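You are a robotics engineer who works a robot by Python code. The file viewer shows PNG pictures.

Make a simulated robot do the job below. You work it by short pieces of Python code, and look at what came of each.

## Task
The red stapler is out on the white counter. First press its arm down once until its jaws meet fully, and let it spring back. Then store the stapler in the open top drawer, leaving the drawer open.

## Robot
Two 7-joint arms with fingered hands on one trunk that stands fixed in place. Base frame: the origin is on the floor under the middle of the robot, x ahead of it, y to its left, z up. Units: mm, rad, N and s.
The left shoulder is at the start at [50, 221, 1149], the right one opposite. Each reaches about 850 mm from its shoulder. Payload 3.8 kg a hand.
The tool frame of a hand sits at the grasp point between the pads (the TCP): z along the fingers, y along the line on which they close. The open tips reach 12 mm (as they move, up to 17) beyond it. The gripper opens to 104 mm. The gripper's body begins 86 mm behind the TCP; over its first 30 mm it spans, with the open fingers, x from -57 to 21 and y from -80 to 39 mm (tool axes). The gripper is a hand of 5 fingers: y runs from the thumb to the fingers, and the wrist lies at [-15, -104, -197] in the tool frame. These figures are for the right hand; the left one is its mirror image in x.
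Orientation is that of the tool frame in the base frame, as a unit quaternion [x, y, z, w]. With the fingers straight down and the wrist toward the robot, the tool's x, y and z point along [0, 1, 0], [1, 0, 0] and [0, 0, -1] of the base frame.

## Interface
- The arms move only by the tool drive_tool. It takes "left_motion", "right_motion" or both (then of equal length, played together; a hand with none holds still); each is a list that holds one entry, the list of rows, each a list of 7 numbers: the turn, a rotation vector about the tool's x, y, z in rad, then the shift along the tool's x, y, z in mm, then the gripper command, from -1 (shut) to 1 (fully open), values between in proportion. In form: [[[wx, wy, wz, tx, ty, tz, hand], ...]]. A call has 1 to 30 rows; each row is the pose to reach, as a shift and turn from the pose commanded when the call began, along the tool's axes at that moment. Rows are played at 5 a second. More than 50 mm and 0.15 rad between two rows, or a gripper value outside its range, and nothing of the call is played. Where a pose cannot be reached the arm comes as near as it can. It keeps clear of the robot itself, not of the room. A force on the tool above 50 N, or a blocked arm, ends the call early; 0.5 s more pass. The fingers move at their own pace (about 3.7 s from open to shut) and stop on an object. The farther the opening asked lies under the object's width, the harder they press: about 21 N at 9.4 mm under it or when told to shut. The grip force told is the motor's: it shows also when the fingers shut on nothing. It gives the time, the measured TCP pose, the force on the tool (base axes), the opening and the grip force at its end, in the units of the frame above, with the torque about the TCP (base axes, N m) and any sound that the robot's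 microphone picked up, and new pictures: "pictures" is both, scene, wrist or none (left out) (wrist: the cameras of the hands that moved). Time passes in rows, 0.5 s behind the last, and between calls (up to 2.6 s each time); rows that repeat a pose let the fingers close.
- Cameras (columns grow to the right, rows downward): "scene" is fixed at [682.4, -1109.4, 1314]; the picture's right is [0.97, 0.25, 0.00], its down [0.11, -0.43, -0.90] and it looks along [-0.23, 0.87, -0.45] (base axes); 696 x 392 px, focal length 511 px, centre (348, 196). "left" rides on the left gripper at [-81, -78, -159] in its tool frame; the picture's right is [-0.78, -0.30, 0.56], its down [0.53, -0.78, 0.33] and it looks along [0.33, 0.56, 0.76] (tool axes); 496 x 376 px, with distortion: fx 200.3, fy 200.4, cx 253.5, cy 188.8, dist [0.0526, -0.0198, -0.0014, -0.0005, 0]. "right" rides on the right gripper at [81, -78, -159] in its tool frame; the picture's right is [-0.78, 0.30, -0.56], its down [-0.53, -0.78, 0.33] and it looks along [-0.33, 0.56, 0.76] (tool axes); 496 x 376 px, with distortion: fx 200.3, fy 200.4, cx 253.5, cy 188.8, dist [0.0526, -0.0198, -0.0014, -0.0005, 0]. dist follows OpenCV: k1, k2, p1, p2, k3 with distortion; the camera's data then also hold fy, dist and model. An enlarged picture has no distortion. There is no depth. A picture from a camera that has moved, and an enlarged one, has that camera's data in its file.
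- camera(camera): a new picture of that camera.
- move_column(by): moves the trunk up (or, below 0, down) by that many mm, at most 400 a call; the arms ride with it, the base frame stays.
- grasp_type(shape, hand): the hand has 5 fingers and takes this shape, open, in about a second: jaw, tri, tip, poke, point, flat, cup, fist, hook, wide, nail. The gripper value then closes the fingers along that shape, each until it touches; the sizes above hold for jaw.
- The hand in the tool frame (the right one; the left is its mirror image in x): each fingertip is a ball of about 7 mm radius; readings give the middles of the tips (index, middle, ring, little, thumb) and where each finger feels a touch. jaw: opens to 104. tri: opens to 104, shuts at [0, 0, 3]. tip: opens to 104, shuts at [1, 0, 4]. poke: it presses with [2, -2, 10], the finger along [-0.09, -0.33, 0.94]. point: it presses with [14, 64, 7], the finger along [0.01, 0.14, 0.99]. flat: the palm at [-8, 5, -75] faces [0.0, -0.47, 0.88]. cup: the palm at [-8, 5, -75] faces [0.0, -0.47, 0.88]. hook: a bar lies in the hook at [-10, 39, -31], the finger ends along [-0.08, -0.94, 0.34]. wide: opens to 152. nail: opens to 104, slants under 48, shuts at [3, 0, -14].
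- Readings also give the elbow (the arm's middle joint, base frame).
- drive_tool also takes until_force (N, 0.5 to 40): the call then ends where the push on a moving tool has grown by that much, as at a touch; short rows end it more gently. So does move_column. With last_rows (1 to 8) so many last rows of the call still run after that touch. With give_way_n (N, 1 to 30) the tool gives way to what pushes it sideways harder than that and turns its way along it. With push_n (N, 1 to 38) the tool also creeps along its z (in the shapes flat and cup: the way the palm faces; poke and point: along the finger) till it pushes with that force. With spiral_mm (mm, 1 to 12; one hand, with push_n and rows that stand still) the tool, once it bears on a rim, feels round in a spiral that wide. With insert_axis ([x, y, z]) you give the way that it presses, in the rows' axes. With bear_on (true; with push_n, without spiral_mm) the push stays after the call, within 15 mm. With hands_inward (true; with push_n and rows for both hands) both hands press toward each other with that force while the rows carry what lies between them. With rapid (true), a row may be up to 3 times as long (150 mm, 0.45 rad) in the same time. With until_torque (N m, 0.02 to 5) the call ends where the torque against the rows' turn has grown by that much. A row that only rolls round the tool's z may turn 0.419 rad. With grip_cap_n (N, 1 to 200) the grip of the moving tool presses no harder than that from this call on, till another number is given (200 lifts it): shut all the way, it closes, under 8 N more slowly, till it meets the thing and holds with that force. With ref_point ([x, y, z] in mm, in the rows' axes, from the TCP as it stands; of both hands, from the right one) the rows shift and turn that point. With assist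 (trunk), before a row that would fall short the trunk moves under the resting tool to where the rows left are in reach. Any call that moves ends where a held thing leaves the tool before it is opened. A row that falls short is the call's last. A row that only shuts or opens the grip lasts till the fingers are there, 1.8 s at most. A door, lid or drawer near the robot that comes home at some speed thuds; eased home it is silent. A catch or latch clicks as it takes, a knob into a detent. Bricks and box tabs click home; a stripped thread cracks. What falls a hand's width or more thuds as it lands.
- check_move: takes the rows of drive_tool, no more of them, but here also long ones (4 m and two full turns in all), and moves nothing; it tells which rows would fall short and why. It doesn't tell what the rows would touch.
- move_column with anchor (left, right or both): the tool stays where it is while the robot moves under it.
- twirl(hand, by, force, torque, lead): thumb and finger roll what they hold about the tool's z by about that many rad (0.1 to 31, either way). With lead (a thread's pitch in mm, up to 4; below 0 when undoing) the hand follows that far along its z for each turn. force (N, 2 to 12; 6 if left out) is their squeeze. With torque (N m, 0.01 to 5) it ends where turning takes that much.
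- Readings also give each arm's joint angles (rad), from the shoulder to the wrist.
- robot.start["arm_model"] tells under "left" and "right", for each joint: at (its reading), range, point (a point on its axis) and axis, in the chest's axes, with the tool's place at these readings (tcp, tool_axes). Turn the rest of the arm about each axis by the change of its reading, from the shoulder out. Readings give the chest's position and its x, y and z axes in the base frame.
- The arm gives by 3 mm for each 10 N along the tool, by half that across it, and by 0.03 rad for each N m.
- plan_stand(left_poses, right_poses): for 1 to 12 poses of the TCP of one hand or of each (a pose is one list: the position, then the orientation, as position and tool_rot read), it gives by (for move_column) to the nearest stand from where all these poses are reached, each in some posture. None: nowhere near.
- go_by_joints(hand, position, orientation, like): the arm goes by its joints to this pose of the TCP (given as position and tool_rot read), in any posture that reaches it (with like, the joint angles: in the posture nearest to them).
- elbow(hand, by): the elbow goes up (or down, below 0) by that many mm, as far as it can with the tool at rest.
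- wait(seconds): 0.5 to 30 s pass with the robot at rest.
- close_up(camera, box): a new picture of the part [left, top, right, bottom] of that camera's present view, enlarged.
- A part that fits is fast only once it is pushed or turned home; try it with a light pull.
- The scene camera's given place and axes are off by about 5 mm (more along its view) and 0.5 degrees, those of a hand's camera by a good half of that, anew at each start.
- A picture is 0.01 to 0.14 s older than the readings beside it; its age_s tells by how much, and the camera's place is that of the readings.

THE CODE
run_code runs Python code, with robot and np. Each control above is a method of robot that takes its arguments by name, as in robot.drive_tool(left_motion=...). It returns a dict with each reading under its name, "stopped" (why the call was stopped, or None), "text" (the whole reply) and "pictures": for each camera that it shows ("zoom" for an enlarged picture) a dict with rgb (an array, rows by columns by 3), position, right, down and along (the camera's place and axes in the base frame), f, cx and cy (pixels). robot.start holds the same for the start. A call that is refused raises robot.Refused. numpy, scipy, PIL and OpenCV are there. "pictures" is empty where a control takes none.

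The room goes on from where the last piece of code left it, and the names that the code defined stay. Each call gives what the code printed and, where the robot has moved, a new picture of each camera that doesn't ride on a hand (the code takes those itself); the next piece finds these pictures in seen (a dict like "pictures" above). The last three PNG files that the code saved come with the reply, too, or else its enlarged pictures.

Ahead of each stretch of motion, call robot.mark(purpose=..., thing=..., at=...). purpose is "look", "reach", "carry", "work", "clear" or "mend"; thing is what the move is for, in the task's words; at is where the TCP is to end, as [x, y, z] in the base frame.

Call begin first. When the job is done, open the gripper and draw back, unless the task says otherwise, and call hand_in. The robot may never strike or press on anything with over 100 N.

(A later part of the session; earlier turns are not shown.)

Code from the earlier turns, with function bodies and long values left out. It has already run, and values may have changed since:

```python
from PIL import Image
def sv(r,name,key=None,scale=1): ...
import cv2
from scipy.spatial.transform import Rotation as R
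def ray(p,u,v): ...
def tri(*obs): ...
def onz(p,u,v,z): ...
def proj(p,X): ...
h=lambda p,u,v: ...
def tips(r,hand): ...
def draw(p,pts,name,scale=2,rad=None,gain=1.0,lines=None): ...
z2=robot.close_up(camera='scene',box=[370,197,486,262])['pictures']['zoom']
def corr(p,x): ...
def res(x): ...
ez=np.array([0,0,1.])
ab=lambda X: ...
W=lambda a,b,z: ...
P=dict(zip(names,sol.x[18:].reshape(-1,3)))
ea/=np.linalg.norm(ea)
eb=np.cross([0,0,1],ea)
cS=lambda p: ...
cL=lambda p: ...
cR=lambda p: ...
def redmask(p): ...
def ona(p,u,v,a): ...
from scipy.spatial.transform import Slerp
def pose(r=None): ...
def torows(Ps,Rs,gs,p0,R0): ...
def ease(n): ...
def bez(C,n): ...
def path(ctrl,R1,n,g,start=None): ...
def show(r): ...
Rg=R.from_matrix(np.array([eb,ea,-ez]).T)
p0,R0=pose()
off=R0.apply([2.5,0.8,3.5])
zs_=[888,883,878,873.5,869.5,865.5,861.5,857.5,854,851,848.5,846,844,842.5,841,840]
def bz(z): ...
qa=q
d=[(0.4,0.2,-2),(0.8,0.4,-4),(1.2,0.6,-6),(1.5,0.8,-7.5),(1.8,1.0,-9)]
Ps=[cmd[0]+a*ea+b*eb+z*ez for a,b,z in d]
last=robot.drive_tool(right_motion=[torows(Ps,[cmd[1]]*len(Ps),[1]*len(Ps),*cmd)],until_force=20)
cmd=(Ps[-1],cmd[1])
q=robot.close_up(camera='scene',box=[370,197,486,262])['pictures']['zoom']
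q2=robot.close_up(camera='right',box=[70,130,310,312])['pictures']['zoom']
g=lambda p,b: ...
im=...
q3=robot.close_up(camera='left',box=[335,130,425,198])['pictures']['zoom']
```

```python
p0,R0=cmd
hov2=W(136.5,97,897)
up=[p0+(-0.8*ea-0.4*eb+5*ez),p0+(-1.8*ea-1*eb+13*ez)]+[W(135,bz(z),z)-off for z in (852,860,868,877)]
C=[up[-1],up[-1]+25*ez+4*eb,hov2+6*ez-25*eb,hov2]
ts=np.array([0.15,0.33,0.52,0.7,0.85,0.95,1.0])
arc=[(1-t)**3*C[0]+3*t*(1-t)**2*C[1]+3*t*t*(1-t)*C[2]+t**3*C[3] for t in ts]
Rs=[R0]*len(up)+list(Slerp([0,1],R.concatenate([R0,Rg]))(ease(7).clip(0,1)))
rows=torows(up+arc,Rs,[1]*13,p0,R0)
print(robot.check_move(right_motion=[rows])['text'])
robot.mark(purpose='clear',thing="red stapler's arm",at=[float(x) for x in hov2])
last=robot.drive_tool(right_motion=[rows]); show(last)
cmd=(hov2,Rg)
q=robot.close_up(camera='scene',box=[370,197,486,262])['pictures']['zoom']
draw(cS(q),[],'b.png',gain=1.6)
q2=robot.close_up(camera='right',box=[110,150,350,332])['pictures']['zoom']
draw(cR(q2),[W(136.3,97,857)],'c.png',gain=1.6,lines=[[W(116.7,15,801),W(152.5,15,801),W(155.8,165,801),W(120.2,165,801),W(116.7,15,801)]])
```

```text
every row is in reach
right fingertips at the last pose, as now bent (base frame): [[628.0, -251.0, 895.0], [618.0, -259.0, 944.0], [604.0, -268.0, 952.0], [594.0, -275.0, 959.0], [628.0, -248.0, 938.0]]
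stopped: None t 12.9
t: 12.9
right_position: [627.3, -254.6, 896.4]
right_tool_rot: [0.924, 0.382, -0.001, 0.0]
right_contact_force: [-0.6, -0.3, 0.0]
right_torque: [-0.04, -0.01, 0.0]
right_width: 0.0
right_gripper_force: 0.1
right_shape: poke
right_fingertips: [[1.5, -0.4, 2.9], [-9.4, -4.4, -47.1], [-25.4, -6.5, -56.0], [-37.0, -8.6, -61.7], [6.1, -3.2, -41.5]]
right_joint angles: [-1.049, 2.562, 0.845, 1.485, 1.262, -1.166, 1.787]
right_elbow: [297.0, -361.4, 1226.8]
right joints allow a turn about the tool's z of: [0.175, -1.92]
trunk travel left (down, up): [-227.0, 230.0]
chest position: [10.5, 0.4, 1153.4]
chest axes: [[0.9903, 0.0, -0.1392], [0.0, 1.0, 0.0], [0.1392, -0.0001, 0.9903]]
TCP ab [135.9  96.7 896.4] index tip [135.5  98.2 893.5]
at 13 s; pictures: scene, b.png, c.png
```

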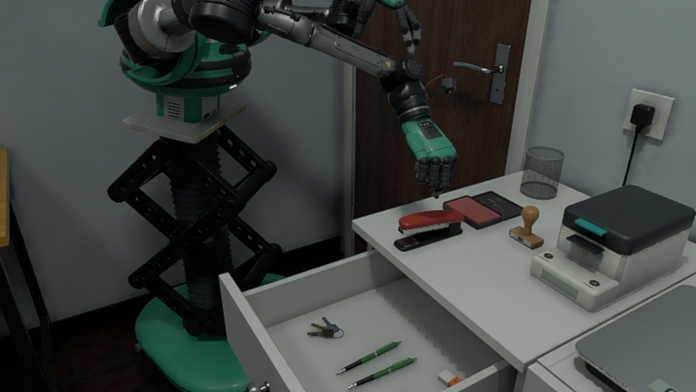

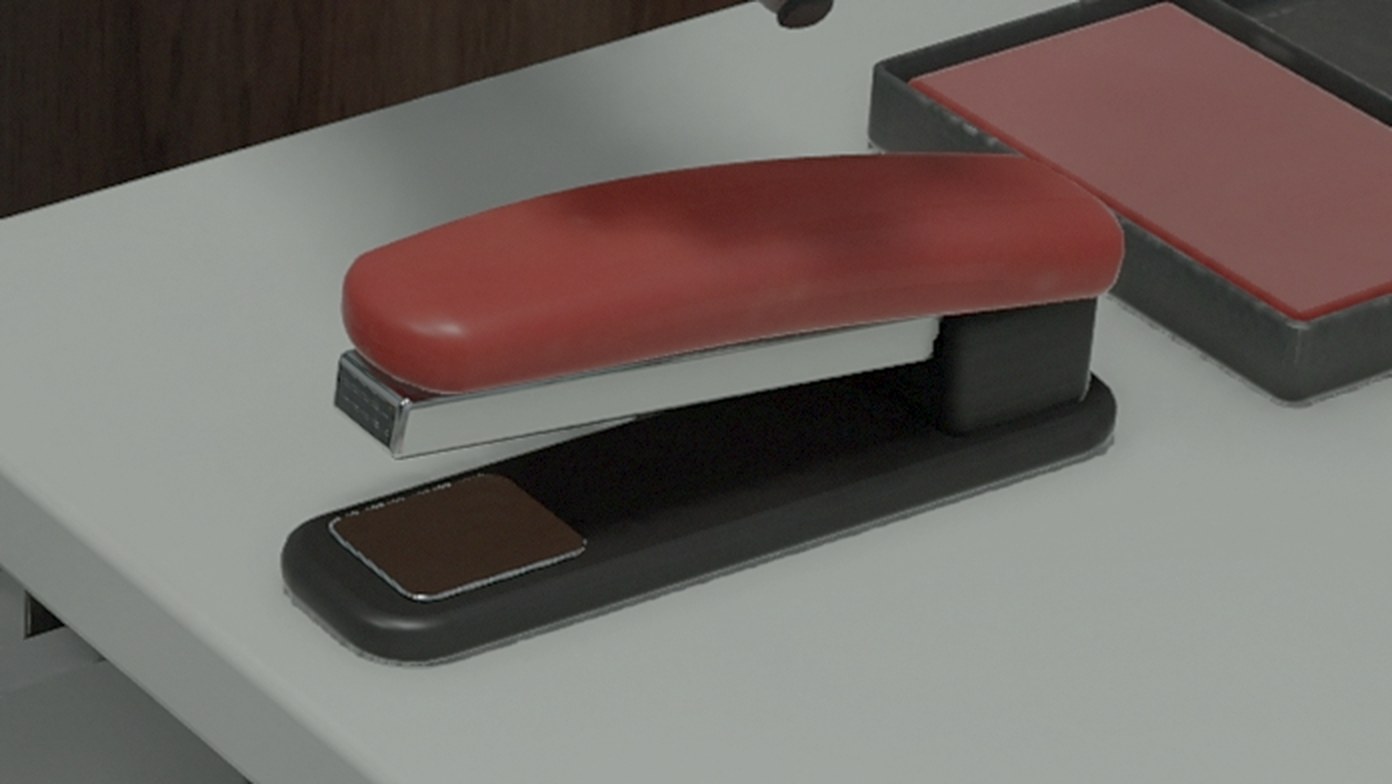

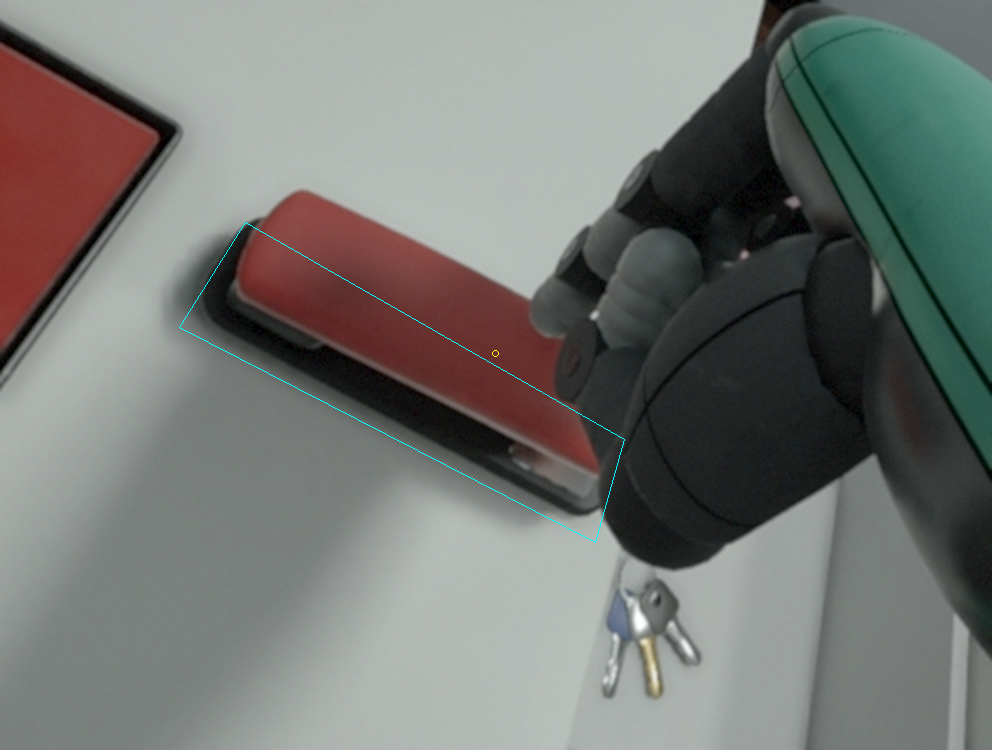

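```python
for n,u,v in [('i2',159,137),('k1',607,696),('k2',656,696),('k3',697,663),('aBL',511,456),('aFL',585,499)]:
    print(n,ab(onz(cR(q2),u/2,v/2,P[n][2]))-ab(P[n]))
G=W(137.3,97,853)
robot.mark(purpose='reach',thing='red stapler',at=[float(x) for x in G])
last=robot.grasp_type(shape='tri',hand='right'); show(last)
gw=lambda w:w/52-1
last=robot.drive_tool(right_motion=[path([G],Rg,8,gw(56),start=cmd)]); show(last)
cmd=(G,Rg)
print([ab(t) for t in tips(last,'right')])
q=robot.close_up(camera='scene',box=[360,180,500,259])['pictures']['zoom']
draw(cS(q),tips(last,'right'),'b.png',gain=1.6)
q2=robot.close_up(camera='right',box=[110,140,350,322])['pictures']['zoom']
draw(cR(q2),tips(last,'right'),'c.png',gain=1.6)
```

```text
i2 [2.4 3.6 0. ]
k1 [5.1 7.1 0. ]
k2 [4.8 6.7 0. ]
k3 [5.8 5.6 0. ]
aBL [3.7 3.  0. ]
aFL [3.2 4.4 0. ]
stopped: None t 13.8
t: 13.8
right_position: [627.1, -254.8, 896.6]
right_tool_rot: [0.924, 0.382, 0.001, 0.0]
right_contact_force: [-0.2, -0.5, 0.1]
right_torque: [-0.02, -0.01, 0.03]
right_width: 95.6
right_gripper_force: 0.0
right_shape: tri
right_fingertips: [[8.3, 54.8, 3.7], [-9.3, 54.1, 5.0], [-25.4, -6.5, -56.0], [-37.1, -7.9, -62.1], [0.9, -55.6, 1.8]]
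right_joint angles: [-1.047, 2.56, 0.843, 1.489, 1.258, -1.164, 1.791]
right_elbow: [293.4, -365.5, 1227.0]
trunk travel left (down, up): [-227.0, 230.0]
chest position: [10.4, 0.4, 1153.4]
chest axes: [[0.9903, 0.0, -0.1391], [0.0, 1.0, 0.0001], [0.1391, -0.0001, 0.9903]]
TCP ab [135.9  96.4 896.6] index tip [190.7 104.6 893. ]
stopped: None t 16.2
t: 16.2
right_position: [626.8, -256.4, 852.9]
right_tool_rot: [0.924, 0.382, 0.001, 0.0]
right_contact_force: [0.5, -0.7, 0.6]
right_torque: [-0.01, 0.04, 0.01]
right_width: 55.9
right_gripper_force: 0.2
right_shape: tri
right_fingertips: [[7.6, 35.4, 4.2], [-9.2, 35.2, 4.5], [-25.4, -6.5, -56.0], [-35.4, -8.9, -61.7], [0.3, -35.3, 3.5]]
right_joint angles: [-1.162, 2.56, 0.874, 1.454, 1.173, -1.14, 1.834]
right_elbow: [303.4, -361.4, 1197.2]
right joints allow a turn about the tool's z of: [0.0, -1.047]
trunk travel left (down, up): [-227.0, 230.0]
chest position: [10.5, 0.3, 1153.2]
chest axes: [[0.9902, 0.0, -0.1393], [0.0, 1.0, 0.0001], [0.1393, -0.0001, 0.9902]]
TCP ab [136.8  95.1 852.9] index tip [172.3 102.6 848.7]
[array([172.3, 102.6, 848.7]), array([172. ,  85.8, 848.4]), array([130.3,  69.6, 908.8]), array([127.8,  59.6, 914.5]), array([101.6,  95.4, 849.4])]
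at 16 s; pictures: scene, b.png, c.png
```

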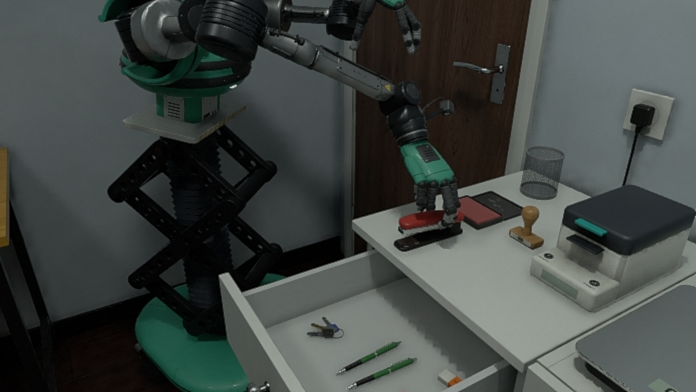

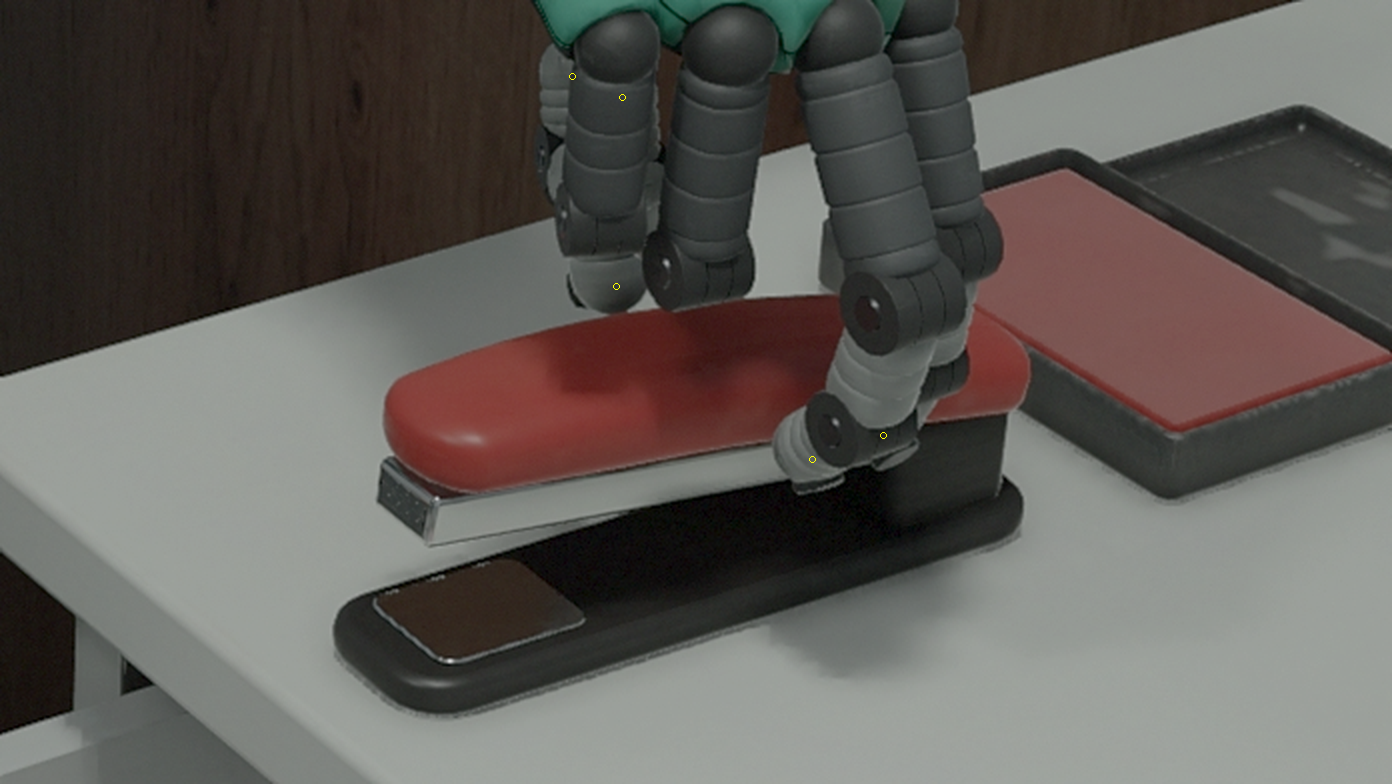

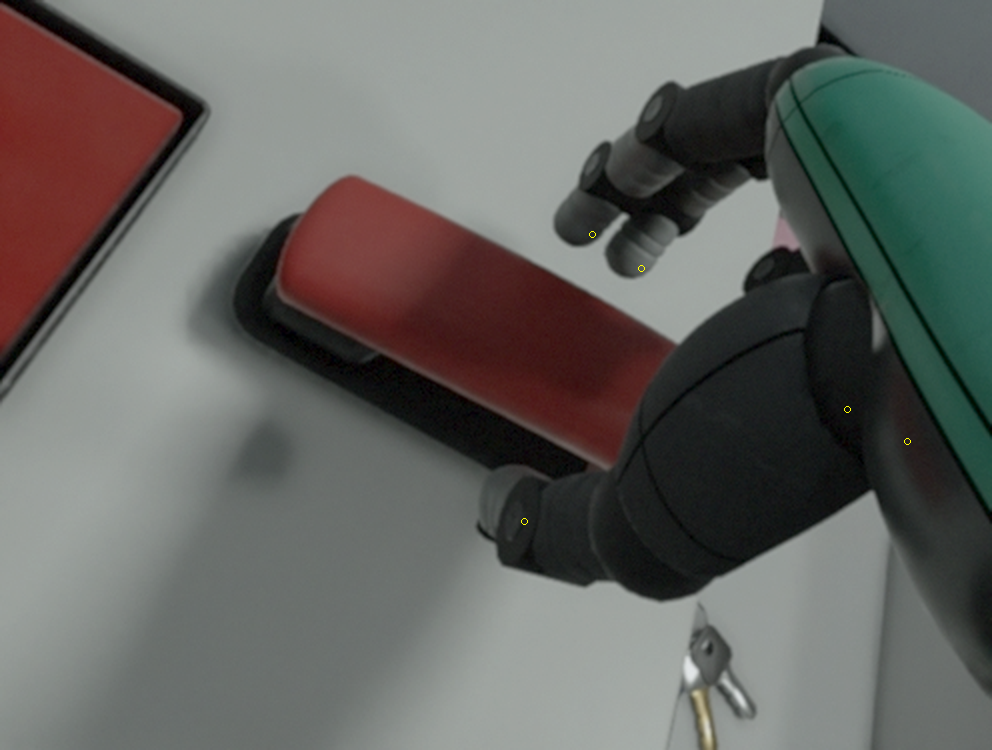

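```python
G2=W(136.8,97.5,849.5)
robot.mark(purpose='reach',thing='red stapler',at=[float(x) for x in G2])
Ps=[cmd[0]+(G2-cmd[0])*t for t in (0.5,1,1,1,1,1)]
last=robot.drive_tool(right_motion=[torows(Ps,[Rg]*6,[-1]*6,*cmd)],grip_cap_n=16); show(last)
cmd=(G2,Rg); grasped=last
print([ab(t) for t in tips(last,'right')])
q=robot.close_up(camera='scene',box=[360,180,500,259])['pictures']['zoom']
draw(cS(q),tips(last,'right'),'b.png',gain=1.6)
q2=robot.close_up(camera='right',box=[110,140,350,322])['pictures']['zoom']; qg=q2
draw(cR(q2),tips(last,'right'),'c.png',gain=1.6)
```

```text
stopped: None t 18.0
t: 18.0
right_position: [625.3, -256.3, 850.0]
right_tool_rot: [0.925, 0.381, 0.0, -0.003]
right_contact_force: [-0.5, -1.0, -0.2]
right_mean force: [0.66, -0.73, 0.2]
right_torque: [-0.01, -0.01, -0.04]
right_width: 31.4
right_gripper_force: 16.0
right_shape: tri
right_fingertips: [[9.5, 21.9, 3.3], [-7.6, 22.4, 4.4], [-25.2, -7.0, -60.2], [-36.5, -8.0, -65.8], [0.5, -23.2, 3.5]]
right_touch: [[9.1, 17.4, 3.7], [-7.8, 17.7, 4.2], -, -, [0.0, -17.5, 2.7]]
right_joint angles: [-1.166, 2.555, 0.874, 1.457, 1.173, -1.133, 1.836]
right_elbow: [302.1, -366.0, 1195.6]
right joints allow a turn about the tool's z of: [0.0, -1.047]
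trunk travel left (down, up): [-227.0, 230.0]
chest position: [10.5, 0.3, 1153.2]
chest axes: [[0.9902, 0.0, -0.1394], [0.0, 1.0, 0.0002], [0.1394, -0.0002, 0.9902]]
TCP ab [135.7  94.1 850. ] index tip [157.6 103.5 846.6]
[array([157.6, 103.5, 846.6]), array([158.1,  86.4, 845.5]), array([128.9,  68.8, 910.2]), array([127.9,  57.5, 915.8]), array([112.5,  94.7, 846.6])]
at 18 s; pictures: scene, b.png, c.png
```

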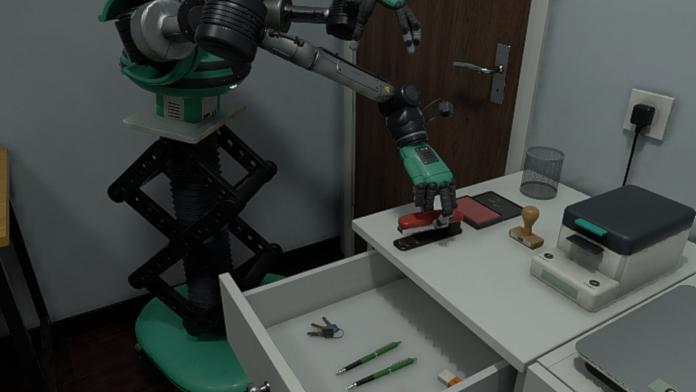

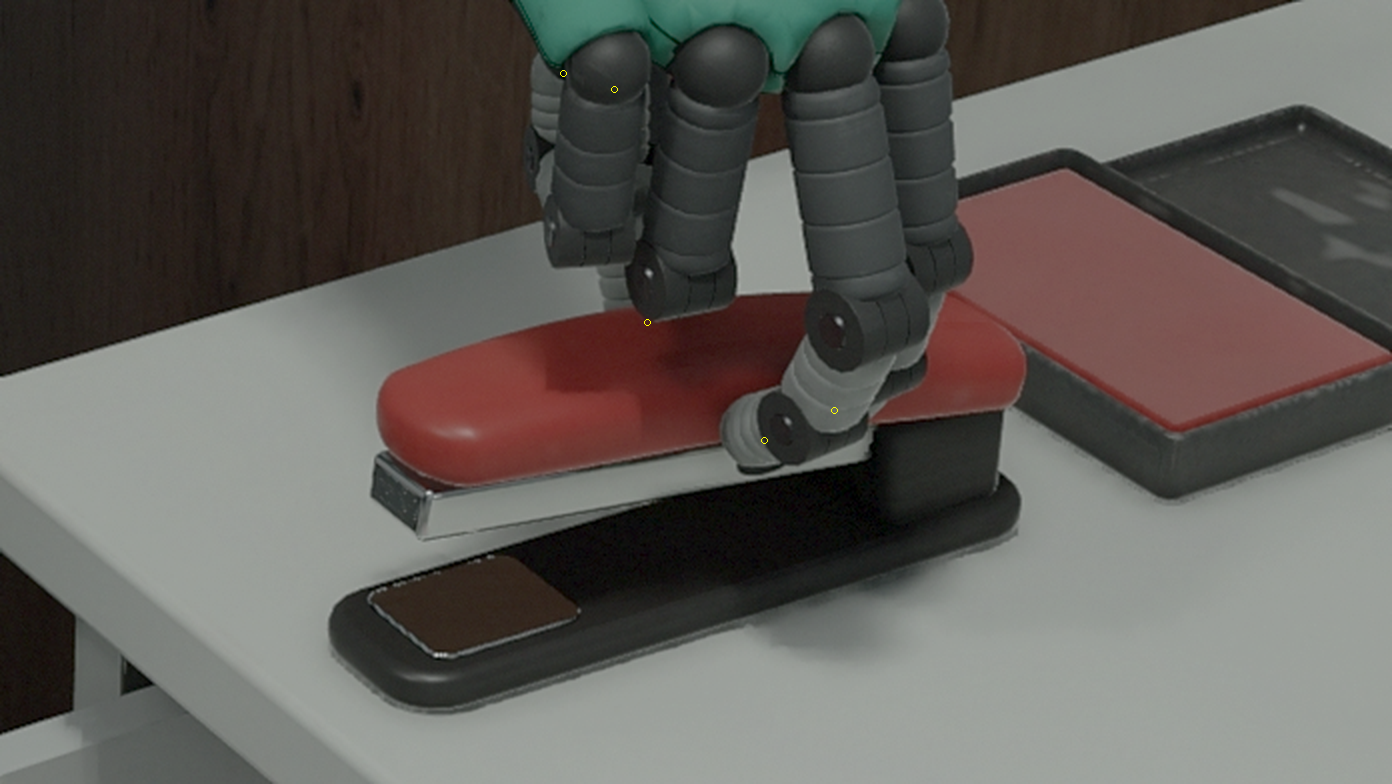

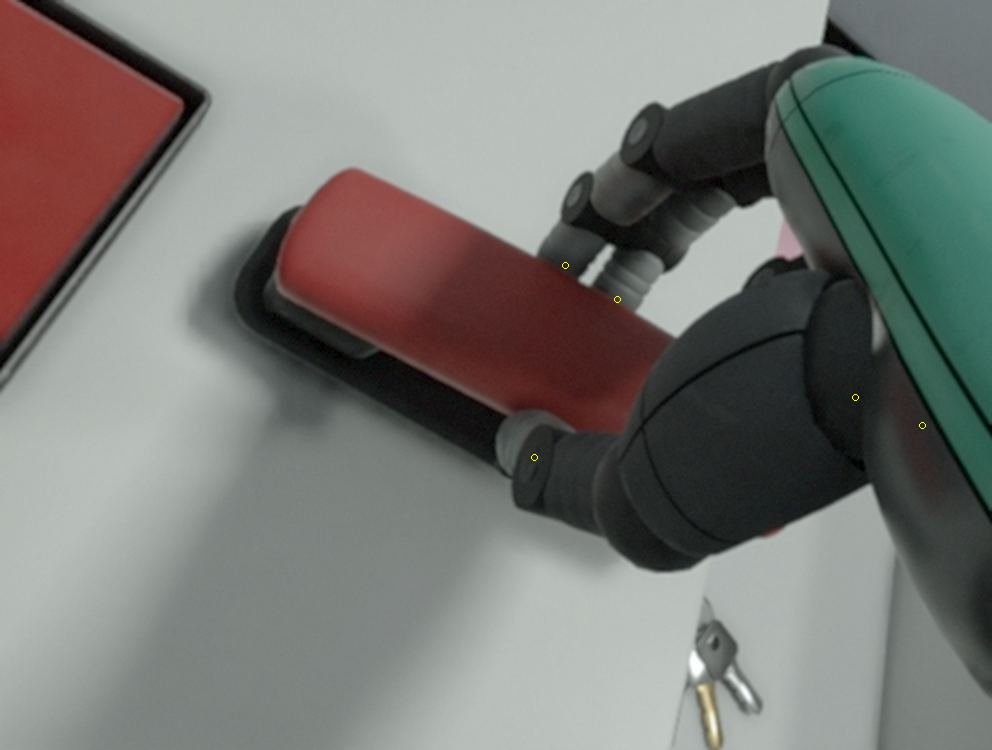

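```python
T=W(178.5,-125,704.5)
robot.mark(purpose='carry',thing='red stapler',at=[float(x) for x in T])
U=W(137,90,888)
last=robot.drive_tool(right_motion=[path([cmd[0]+28*ez,U],Rg,5,-1,start=cmd)]); show(last)
cmd=(U,Rg)
q=robot.close_up(camera='scene',box=[360,170,500,249])['pictures']['zoom']
draw(cS(q),[],'b.png',gain=1.6)
q2=robot.close_up(camera='right',box=[110,140,350,322])['pictures']['zoom']
draw(cR(q2),[],'c.png',gain=1.6)
```

```text
stopped: None t 19.4
t: 19.4
right_position: [621.4, -261.3, 887.4]
right_tool_rot: [0.924, 0.382, -0.001, -0.005]
right_contact_force: [-0.3, -0.7, -2.0]
right_torque: [-0.01, 0.0, 0.01]
right_width: 30.6
right_gripper_force: 15.8
right_shape: tri
right_fingertips: [[9.5, 21.9, 3.3], [-7.6, 22.4, 4.4], [-25.2, -4.0, -66.1], [-36.8, -6.0, -71.7], [0.1, -23.3, 2.6]]
right_touch: [[8.7, 17.7, 3.7], [-7.4, 16.7, 4.6], -, -, [0.4, -18.1, 2.6]]
right_joint angles: [-1.086, 2.515, 0.885, 1.51, 1.211, -1.178, 1.791]
right_elbow: [290.2, -372.9, 1217.4]
right joints allow a turn about the tool's z of: [0.175, -1.92]
trunk travel left (down, up): [-227.0, 230.0]
chest position: [10.7, 0.3, 1153.1]
chest axes: [[0.9902, 0.0, -0.1396], [0.0, 1.0, 0.0002], [0.1396, -0.0002, 0.9902]]
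TCP ab [136.5  87.8 887.4] index tip [158.4  97.3 883.9]
at 19 s; pictures: scene, b.png, c.png
```

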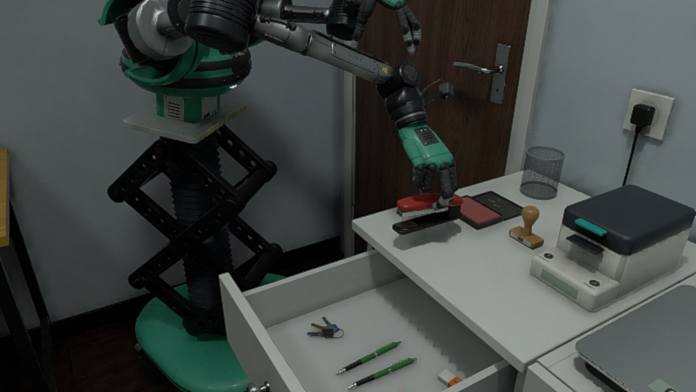

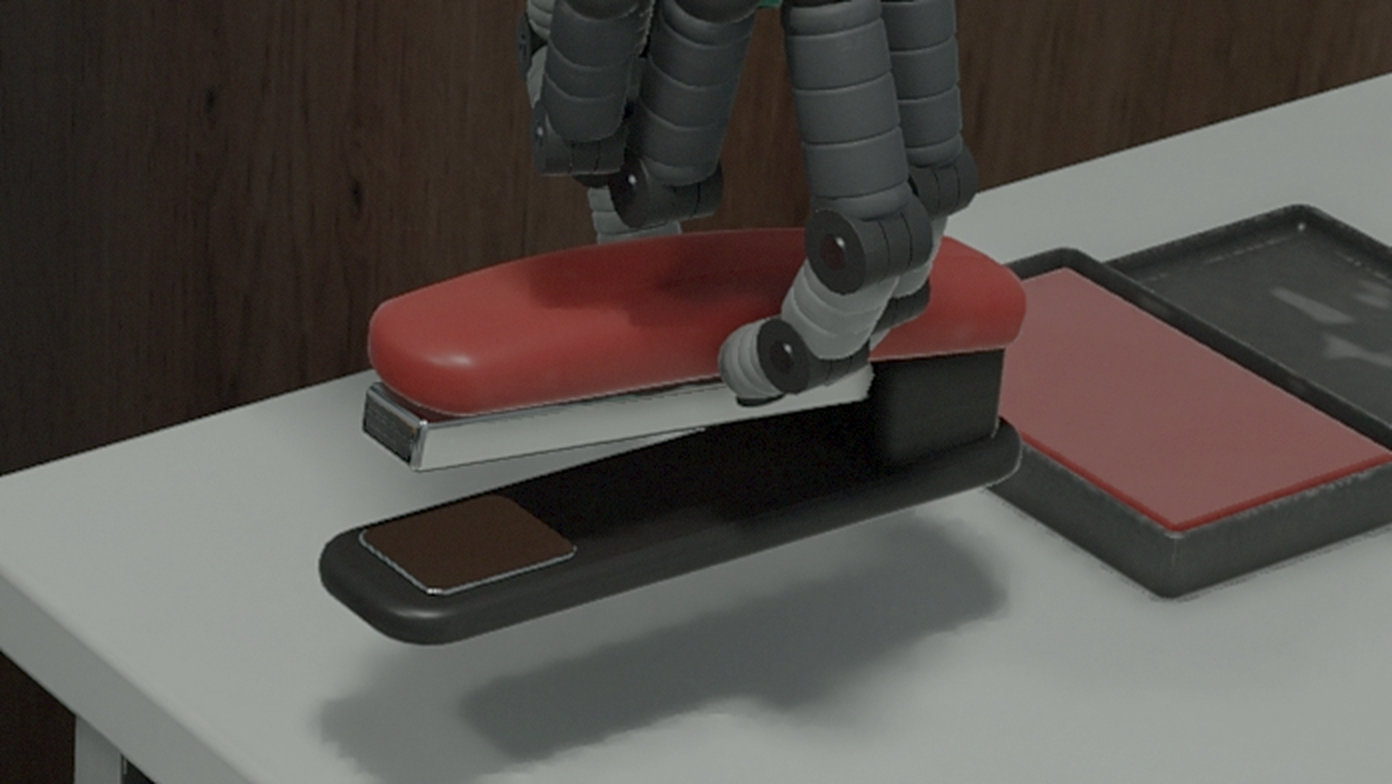

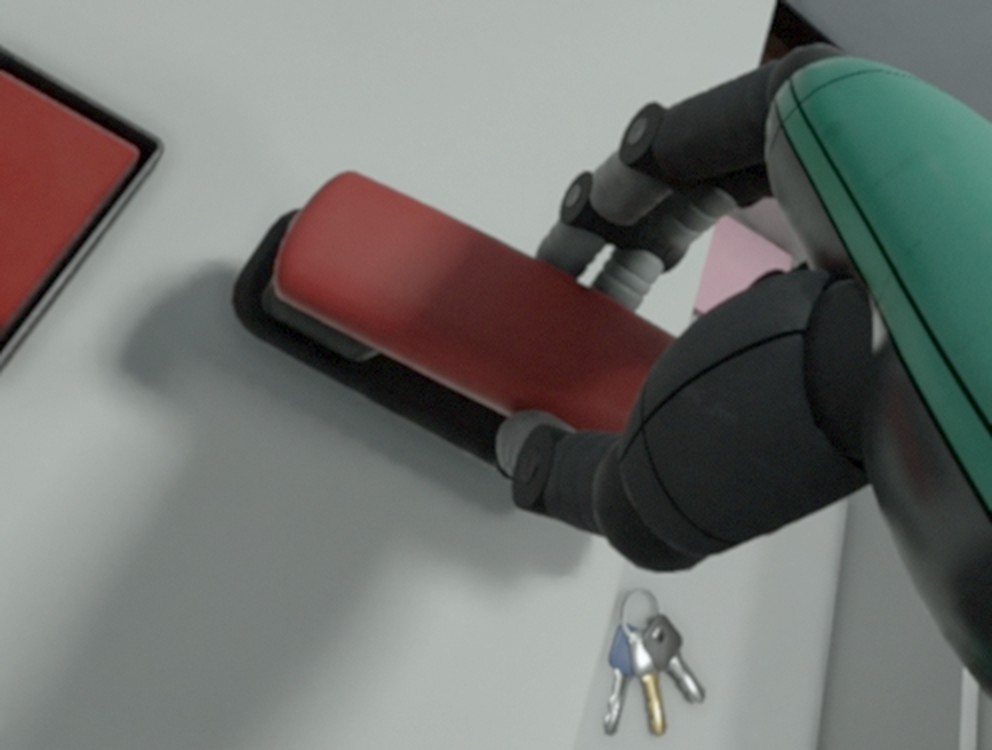

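```python
H=W(178.5,-125,724)
ctrl=[W(172,-125,897),W(178.5,-128,892),H]
Ps=bez([cmd[0]]+ctrl,200); Q=np.array([ab(p) for p in Ps])
cl=np.hypot(np.minimum(Q[:,1]+71,0),np.maximum(Q[:,2]-50-800,0)); print('min clearance to counter edge',cl.min())
rows=path(ctrl,Rg,16,-1,start=cmd)
c=robot.check_move(right_motion=[rows])['text']; print(c)
assert cl.min()>22 and c.startswith('every row')
last=robot.drive_tool(right_motion=[rows]); show(last)
cmd=(H,Rg)
q=robot.close_up(camera='scene',box=[210,230,530,392])['pictures']['zoom']
t=ab(pose()[0]); foot=[[W(t[0]-20,t[1]-79,655),W(t[0]+16,t[1]-79,655),W(t[0]+19.5,t[1]+71,655),W(t[0]-16.5,t[1]+71,655),W(t[0]-20,t[1]-79,655)]]
draw(cS(q),[],'b.png',gain=1.6,lines=foot)
q2=robot.close_up(camera='right',box=[110,140,350,322])['pictures']['zoom']
draw(cR(q2),[],'c.png',gain=1.6,lines=foot)
```

```text
min clearance to counter edge 33.45982665824797
every row is in reach
right fingertips at the last pose, as now bent (base frame): [[521.0, -450.0, 720.0], [509.0, -462.0, 720.0], [479.0, -456.0, 790.0], [469.0, -463.0, 795.0], [483.0, -425.0, 721.0]]
stopped: None t 23.5
t: 23.5
right_position: [499.5, -441.9, 722.8]
right_tool_rot: [0.925, 0.381, 0.0, 0.0]
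right_contact_force: [-0.1, -0.5, -1.9]
right_torque: [0.0, 0.02, -0.01]
right_width: 30.6
right_gripper_force: 16.4
right_shape: tri
right_fingertips: [[8.2, 23.0, 3.7], [-7.6, 22.4, 4.4], [-25.2, -4.0, -66.1], [-36.8, -6.0, -71.7], [1.5, -22.9, 2.5]]
right_touch: [[8.8, 17.8, 3.3], [-7.5, 18.6, 3.2], -, -, [1.8, -17.9, 2.1]]
right_joint angles: [-1.079, 2.213, 0.333, 1.688, 0.721, -0.735, 2.154]
right_elbow: [229.3, -449.6, 1184.8]
right joints allow a turn about the tool's z of: [0.698, -1.571]
trunk travel left (down, up): [-227.0, 230.0]
chest position: [10.3, -0.3, 1153.7]
chest axes: [[0.9902, 0.0, -0.14], [0.0, 1.0, 0.0002], [0.14, -0.0002, 0.9902]]
TCP ab [ 177.9 -126.1  722.8] index tip [ 201.  -118.   719.1]
at 24 s; pictures: scene, b.png, c.png
```

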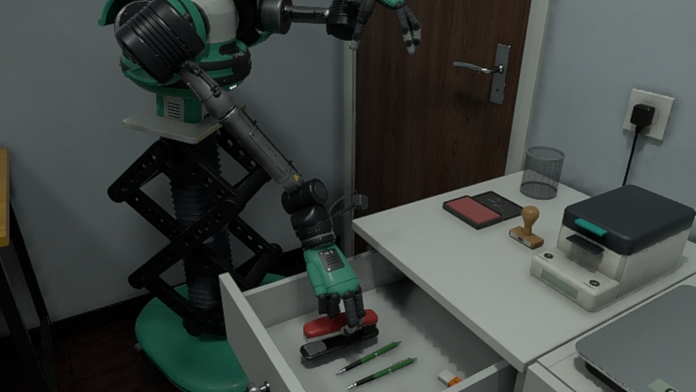

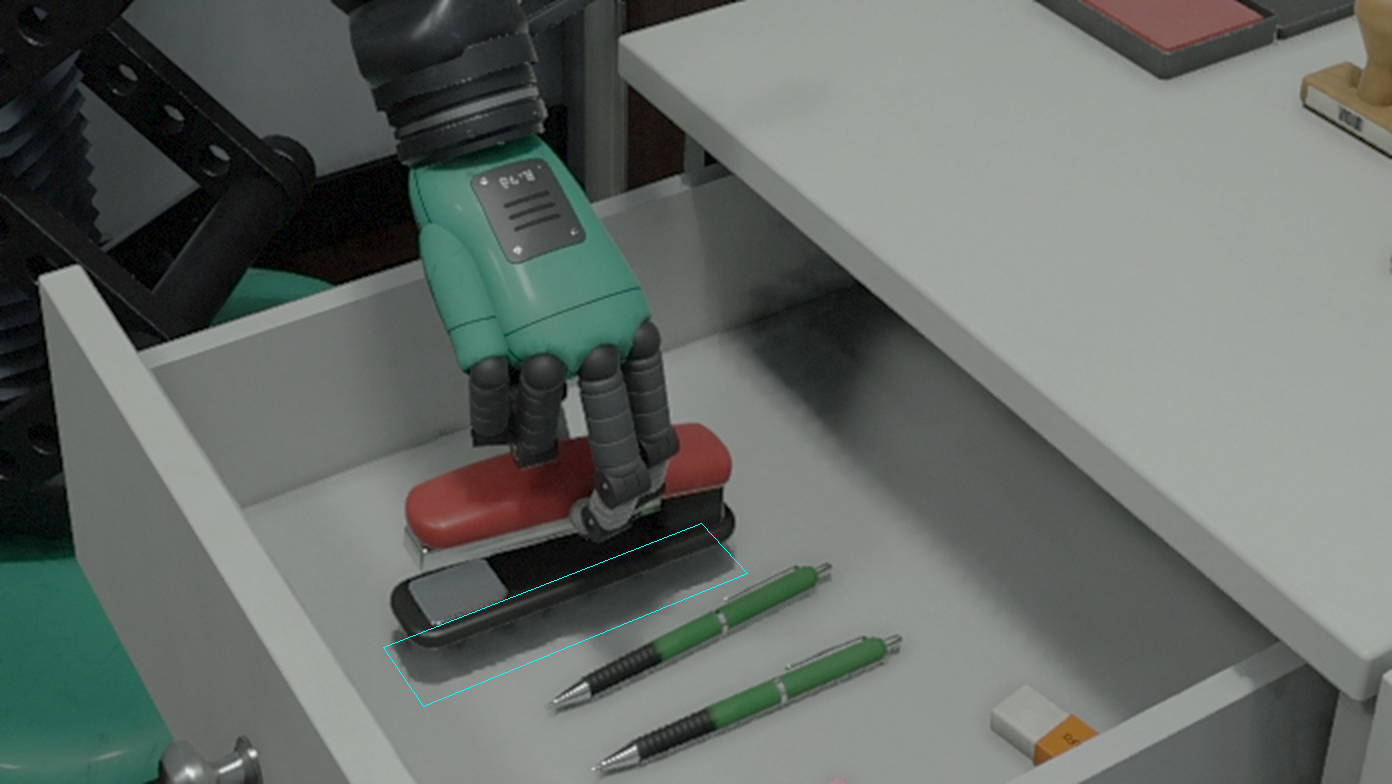

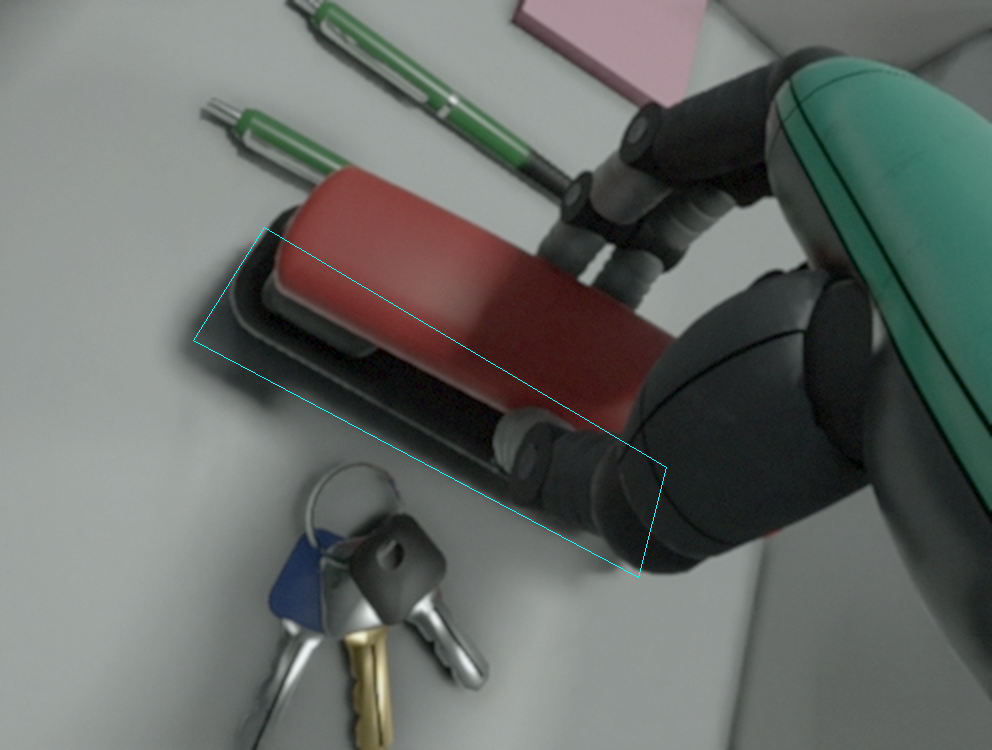

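```python
zz=[720,716,712.5,709.5,707.5,706,704.7,703.5,702.3,701.1,700,699]
Ps=[W(178.5,-125,z) for z in zz]
last=robot.drive_tool(right_motion=[torows(Ps,[Rg]*len(Ps),[-1]*len(Ps),*cmd)],until_force=2.5); show(last)
q=robot.close_up(camera='scene',box=[270,290,430,380])['pictures']['zoom']
draw(cS(q),[],'b.png',gain=1.6)
q2=robot.close_up(camera='right',box=[110,140,350,322])['pictures']['zoom']
draw(cR(q2),[],'c.png',gain=1.6)
```

```text
stopped: stopped in row 12 (right hand): the force on the tool changed by as much as was asked; the commanded pose now lies on the row's line, as far along as the tool got t 26.4
t: 26.4
right_position: [498.1, -442.2, 703.3]
right_tool_rot: [0.925, 0.381, -0.001, -0.001]
right_contact_force: [0.0, -0.3, -2.1]
right_torque: [0.05, 0.03, -0.03]
right_width: 30.3
right_gripper_force: 16.0
right_shape: tri
right_fingertips: [[8.2, 23.0, 3.7], [-7.6, 22.4, 4.4], [-25.2, -4.0, -66.1], [-36.8, -6.0, -71.7], [1.4, -22.4, 3.7]]
right_touch: [[9.6, 17.2, 4.3], [-7.7, 17.7, 4.4], -, -, [0.3, -17.8, 2.8]]
right_joint angles: [-1.15, 2.262, 0.333, 1.635, 0.693, -0.698, 2.225]
right_elbow: [242.8, -439.6, 1175.4]
right joints allow a turn about the tool's z of: [0.524, -0.873]
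trunk travel left (down, up): [-226.0, 230.0]
chest position: [10.2, -0.2, 1153.9]
chest axes: [[0.9902, 0.0001, -0.1397], [0.0, 1.0, 0.0002], [0.1397, -0.0002, 0.9902]]
stopped in row 12 (right hand): the force on the tool changed by as much as was asked; the commanded pose now lies on the row's line, as far along as the tool got
TCP ab [ 177.1 -127.3  703.3] index tip [ 200.2 -119.2  699.5]
at 26 s; pictures: scene, b.png, c.png
```

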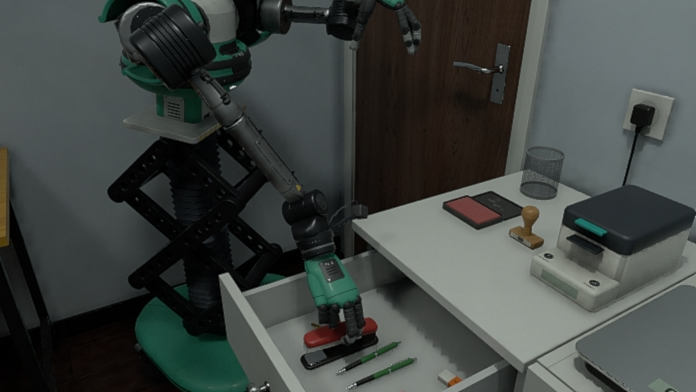

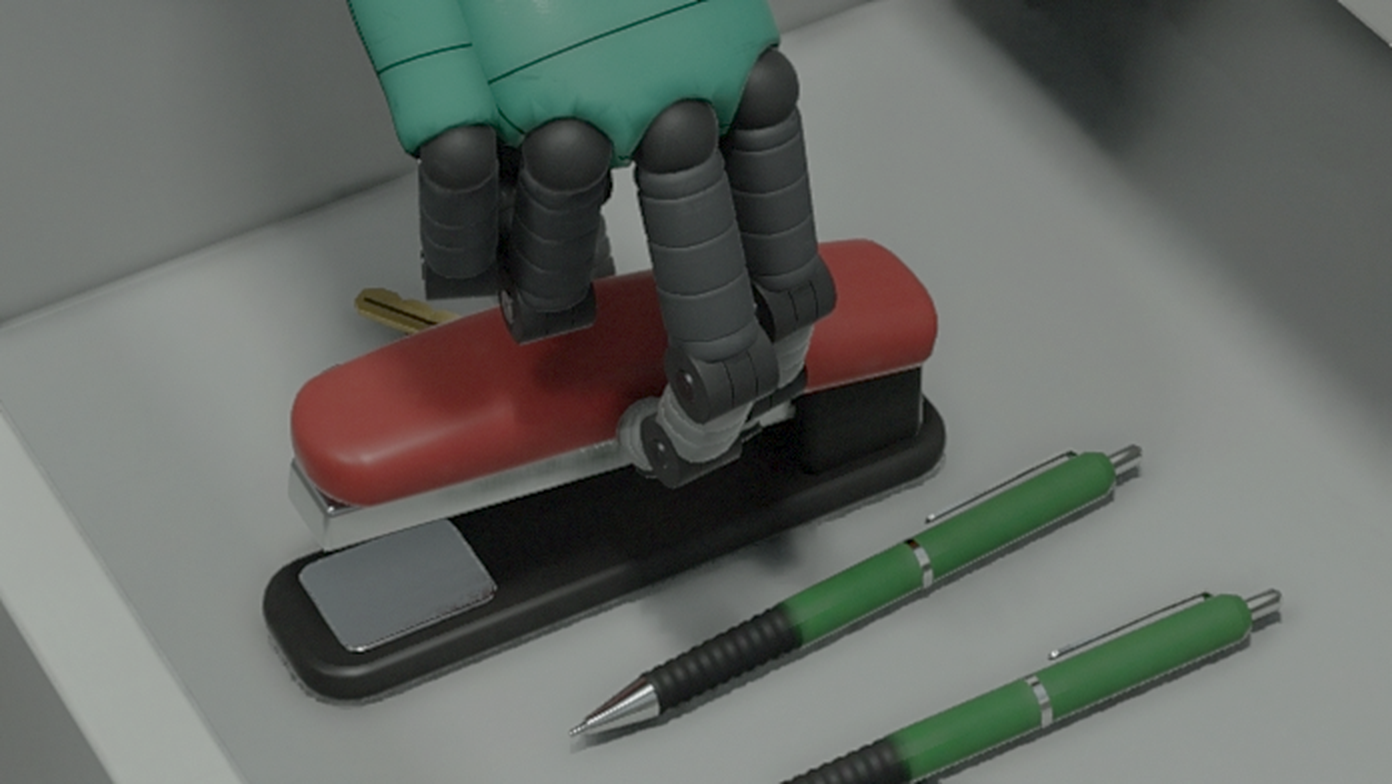

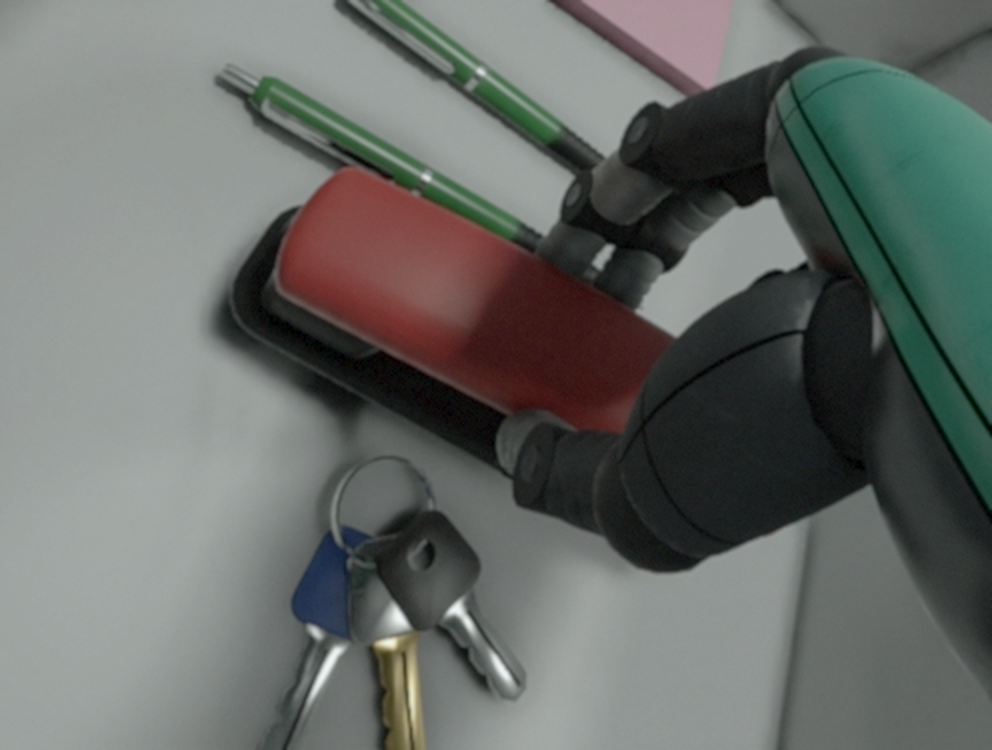

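```python
p0,R0=pose()
E=W(170,-140,900)
robot.mark(purpose='clear',thing='red stapler',at=[float(x) for x in E])
p1=p0-0.7*ez
Ps=[p1]*4+list(bez([p1,p1+130*ez,E],10))
rows=torows(Ps,[R0]*len(Ps),[gw(70)]*7+[1]*7,p0,R0)
c=robot.check_move(right_motion=[rows])['text']; print(c); assert c.startswith('every row')
last=robot.drive_tool(right_motion=[rows]); show(last)
q=robot.close_up(camera='scene',box=[210,230,530,392])['pictures']['zoom']
draw(cS(q),[P[n] for n in ('ftop','p1b','p1t','p2b','p2t','k1','k2')],'b.png',gain=1.5)
q2=robot.camera(camera='right')['pictures']['right']
draw(cR(q2),[],'c.png',gain=1.3)
```

```text
every row is in reach
right fingertips at the last pose, as now bent (base frame): [[507.0, -455.0, 894.0], [495.0, -466.0, 894.0], [464.0, -460.0, 964.0], [454.0, -467.0, 969.0], [469.0, -428.0, 895.0]]
stopped: None t 30.8
t: 30.8
right_position: [484.7, -445.2, 900.0]
right_tool_rot: [0.925, 0.381, 0.0, 0.0]
right_contact_force: [0.0, -0.4, 1.4]
right_torque: [-0.01, 0.02, -0.04]
right_width: 102.9
right_gripper_force: 0.1
right_shape: tri
right_fingertips: [[9.3, 57.9, 3.5], [-8.2, 60.0, 3.7], [-24.9, -7.4, -56.1], [-36.1, -8.3, -61.7], [-0.3, -59.5, 1.9]]
right_joint angles: [-0.267, 2.129, -0.021, 1.99, 1.103, -0.885, 1.719]
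right_elbow: [140.6, -470.3, 1276.5]
right joints allow a turn about the tool's z of: [2.269, -0.698]
trunk travel left (down, up): [-226.0, 230.0]
chest position: [11.5, -0.9, 1152.4]
chest axes: [[0.9901, 0.0, -0.1404], [0.0, 1.0, 0.0001], [0.1404, -0.0001, 0.9901]]
TCP ab [ 169.8 -138.9  900. ] index tip [ 227.7 -129.9  896.5]
at 31 s; pictures: scene, b.png, c.png
```

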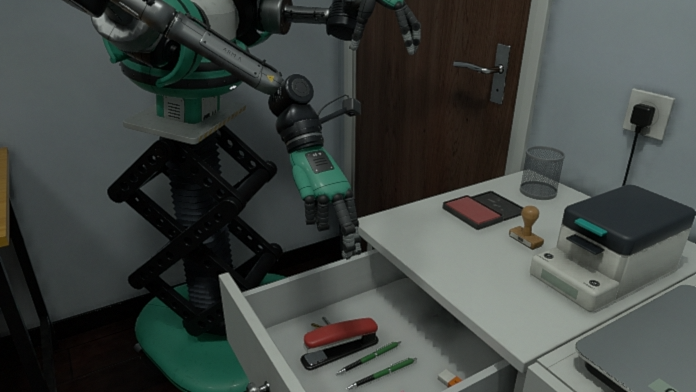

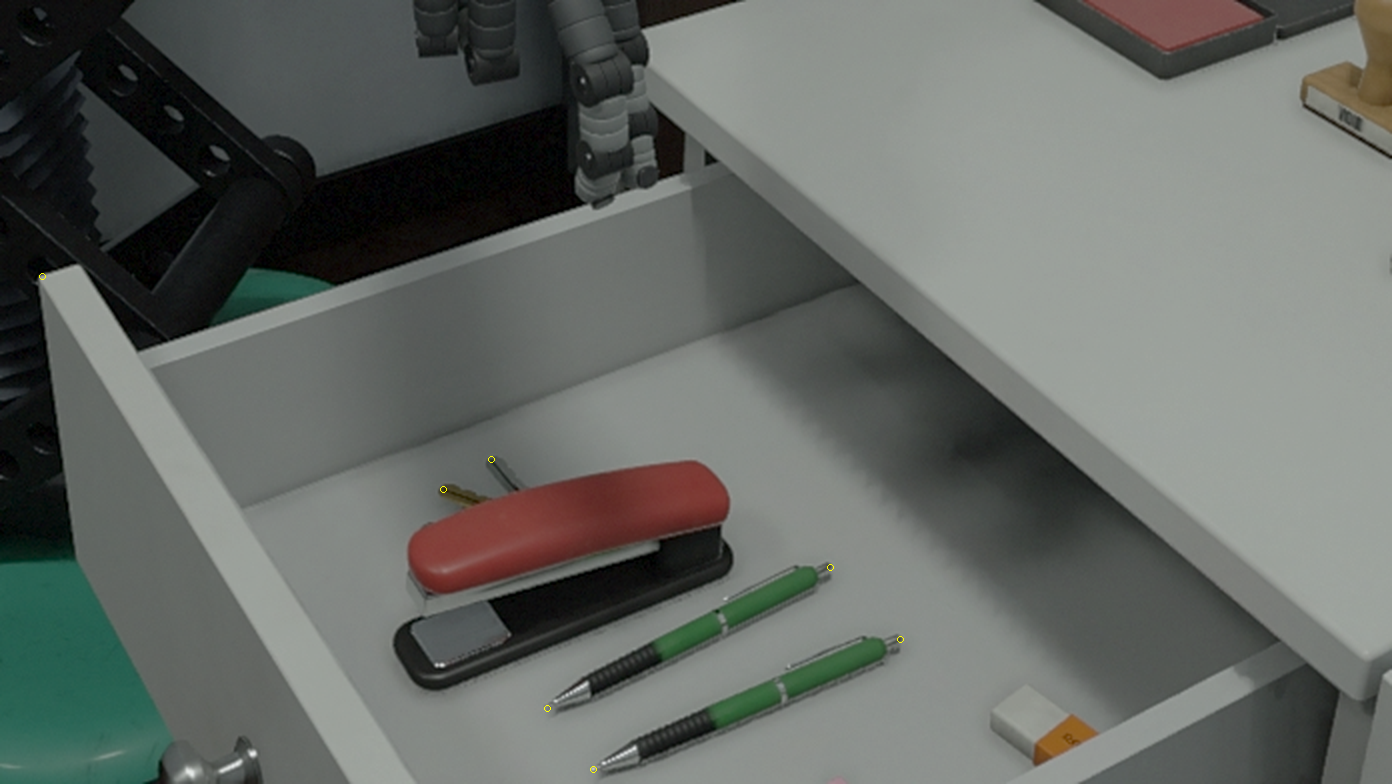

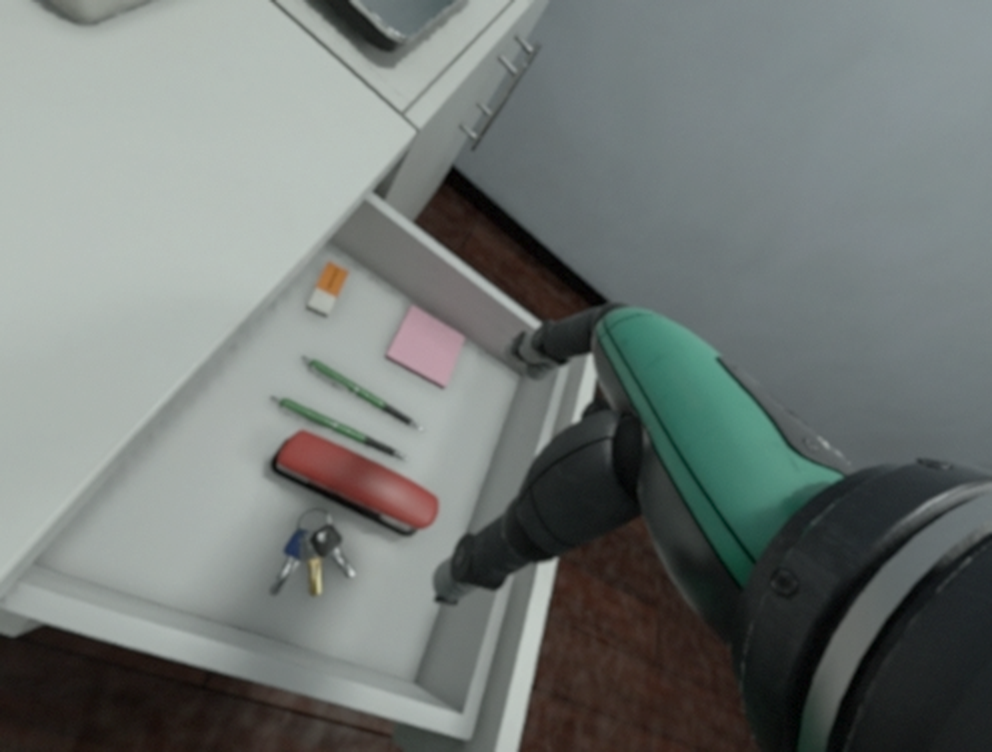

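Request:
hand_in()

```text
Handed in.
```

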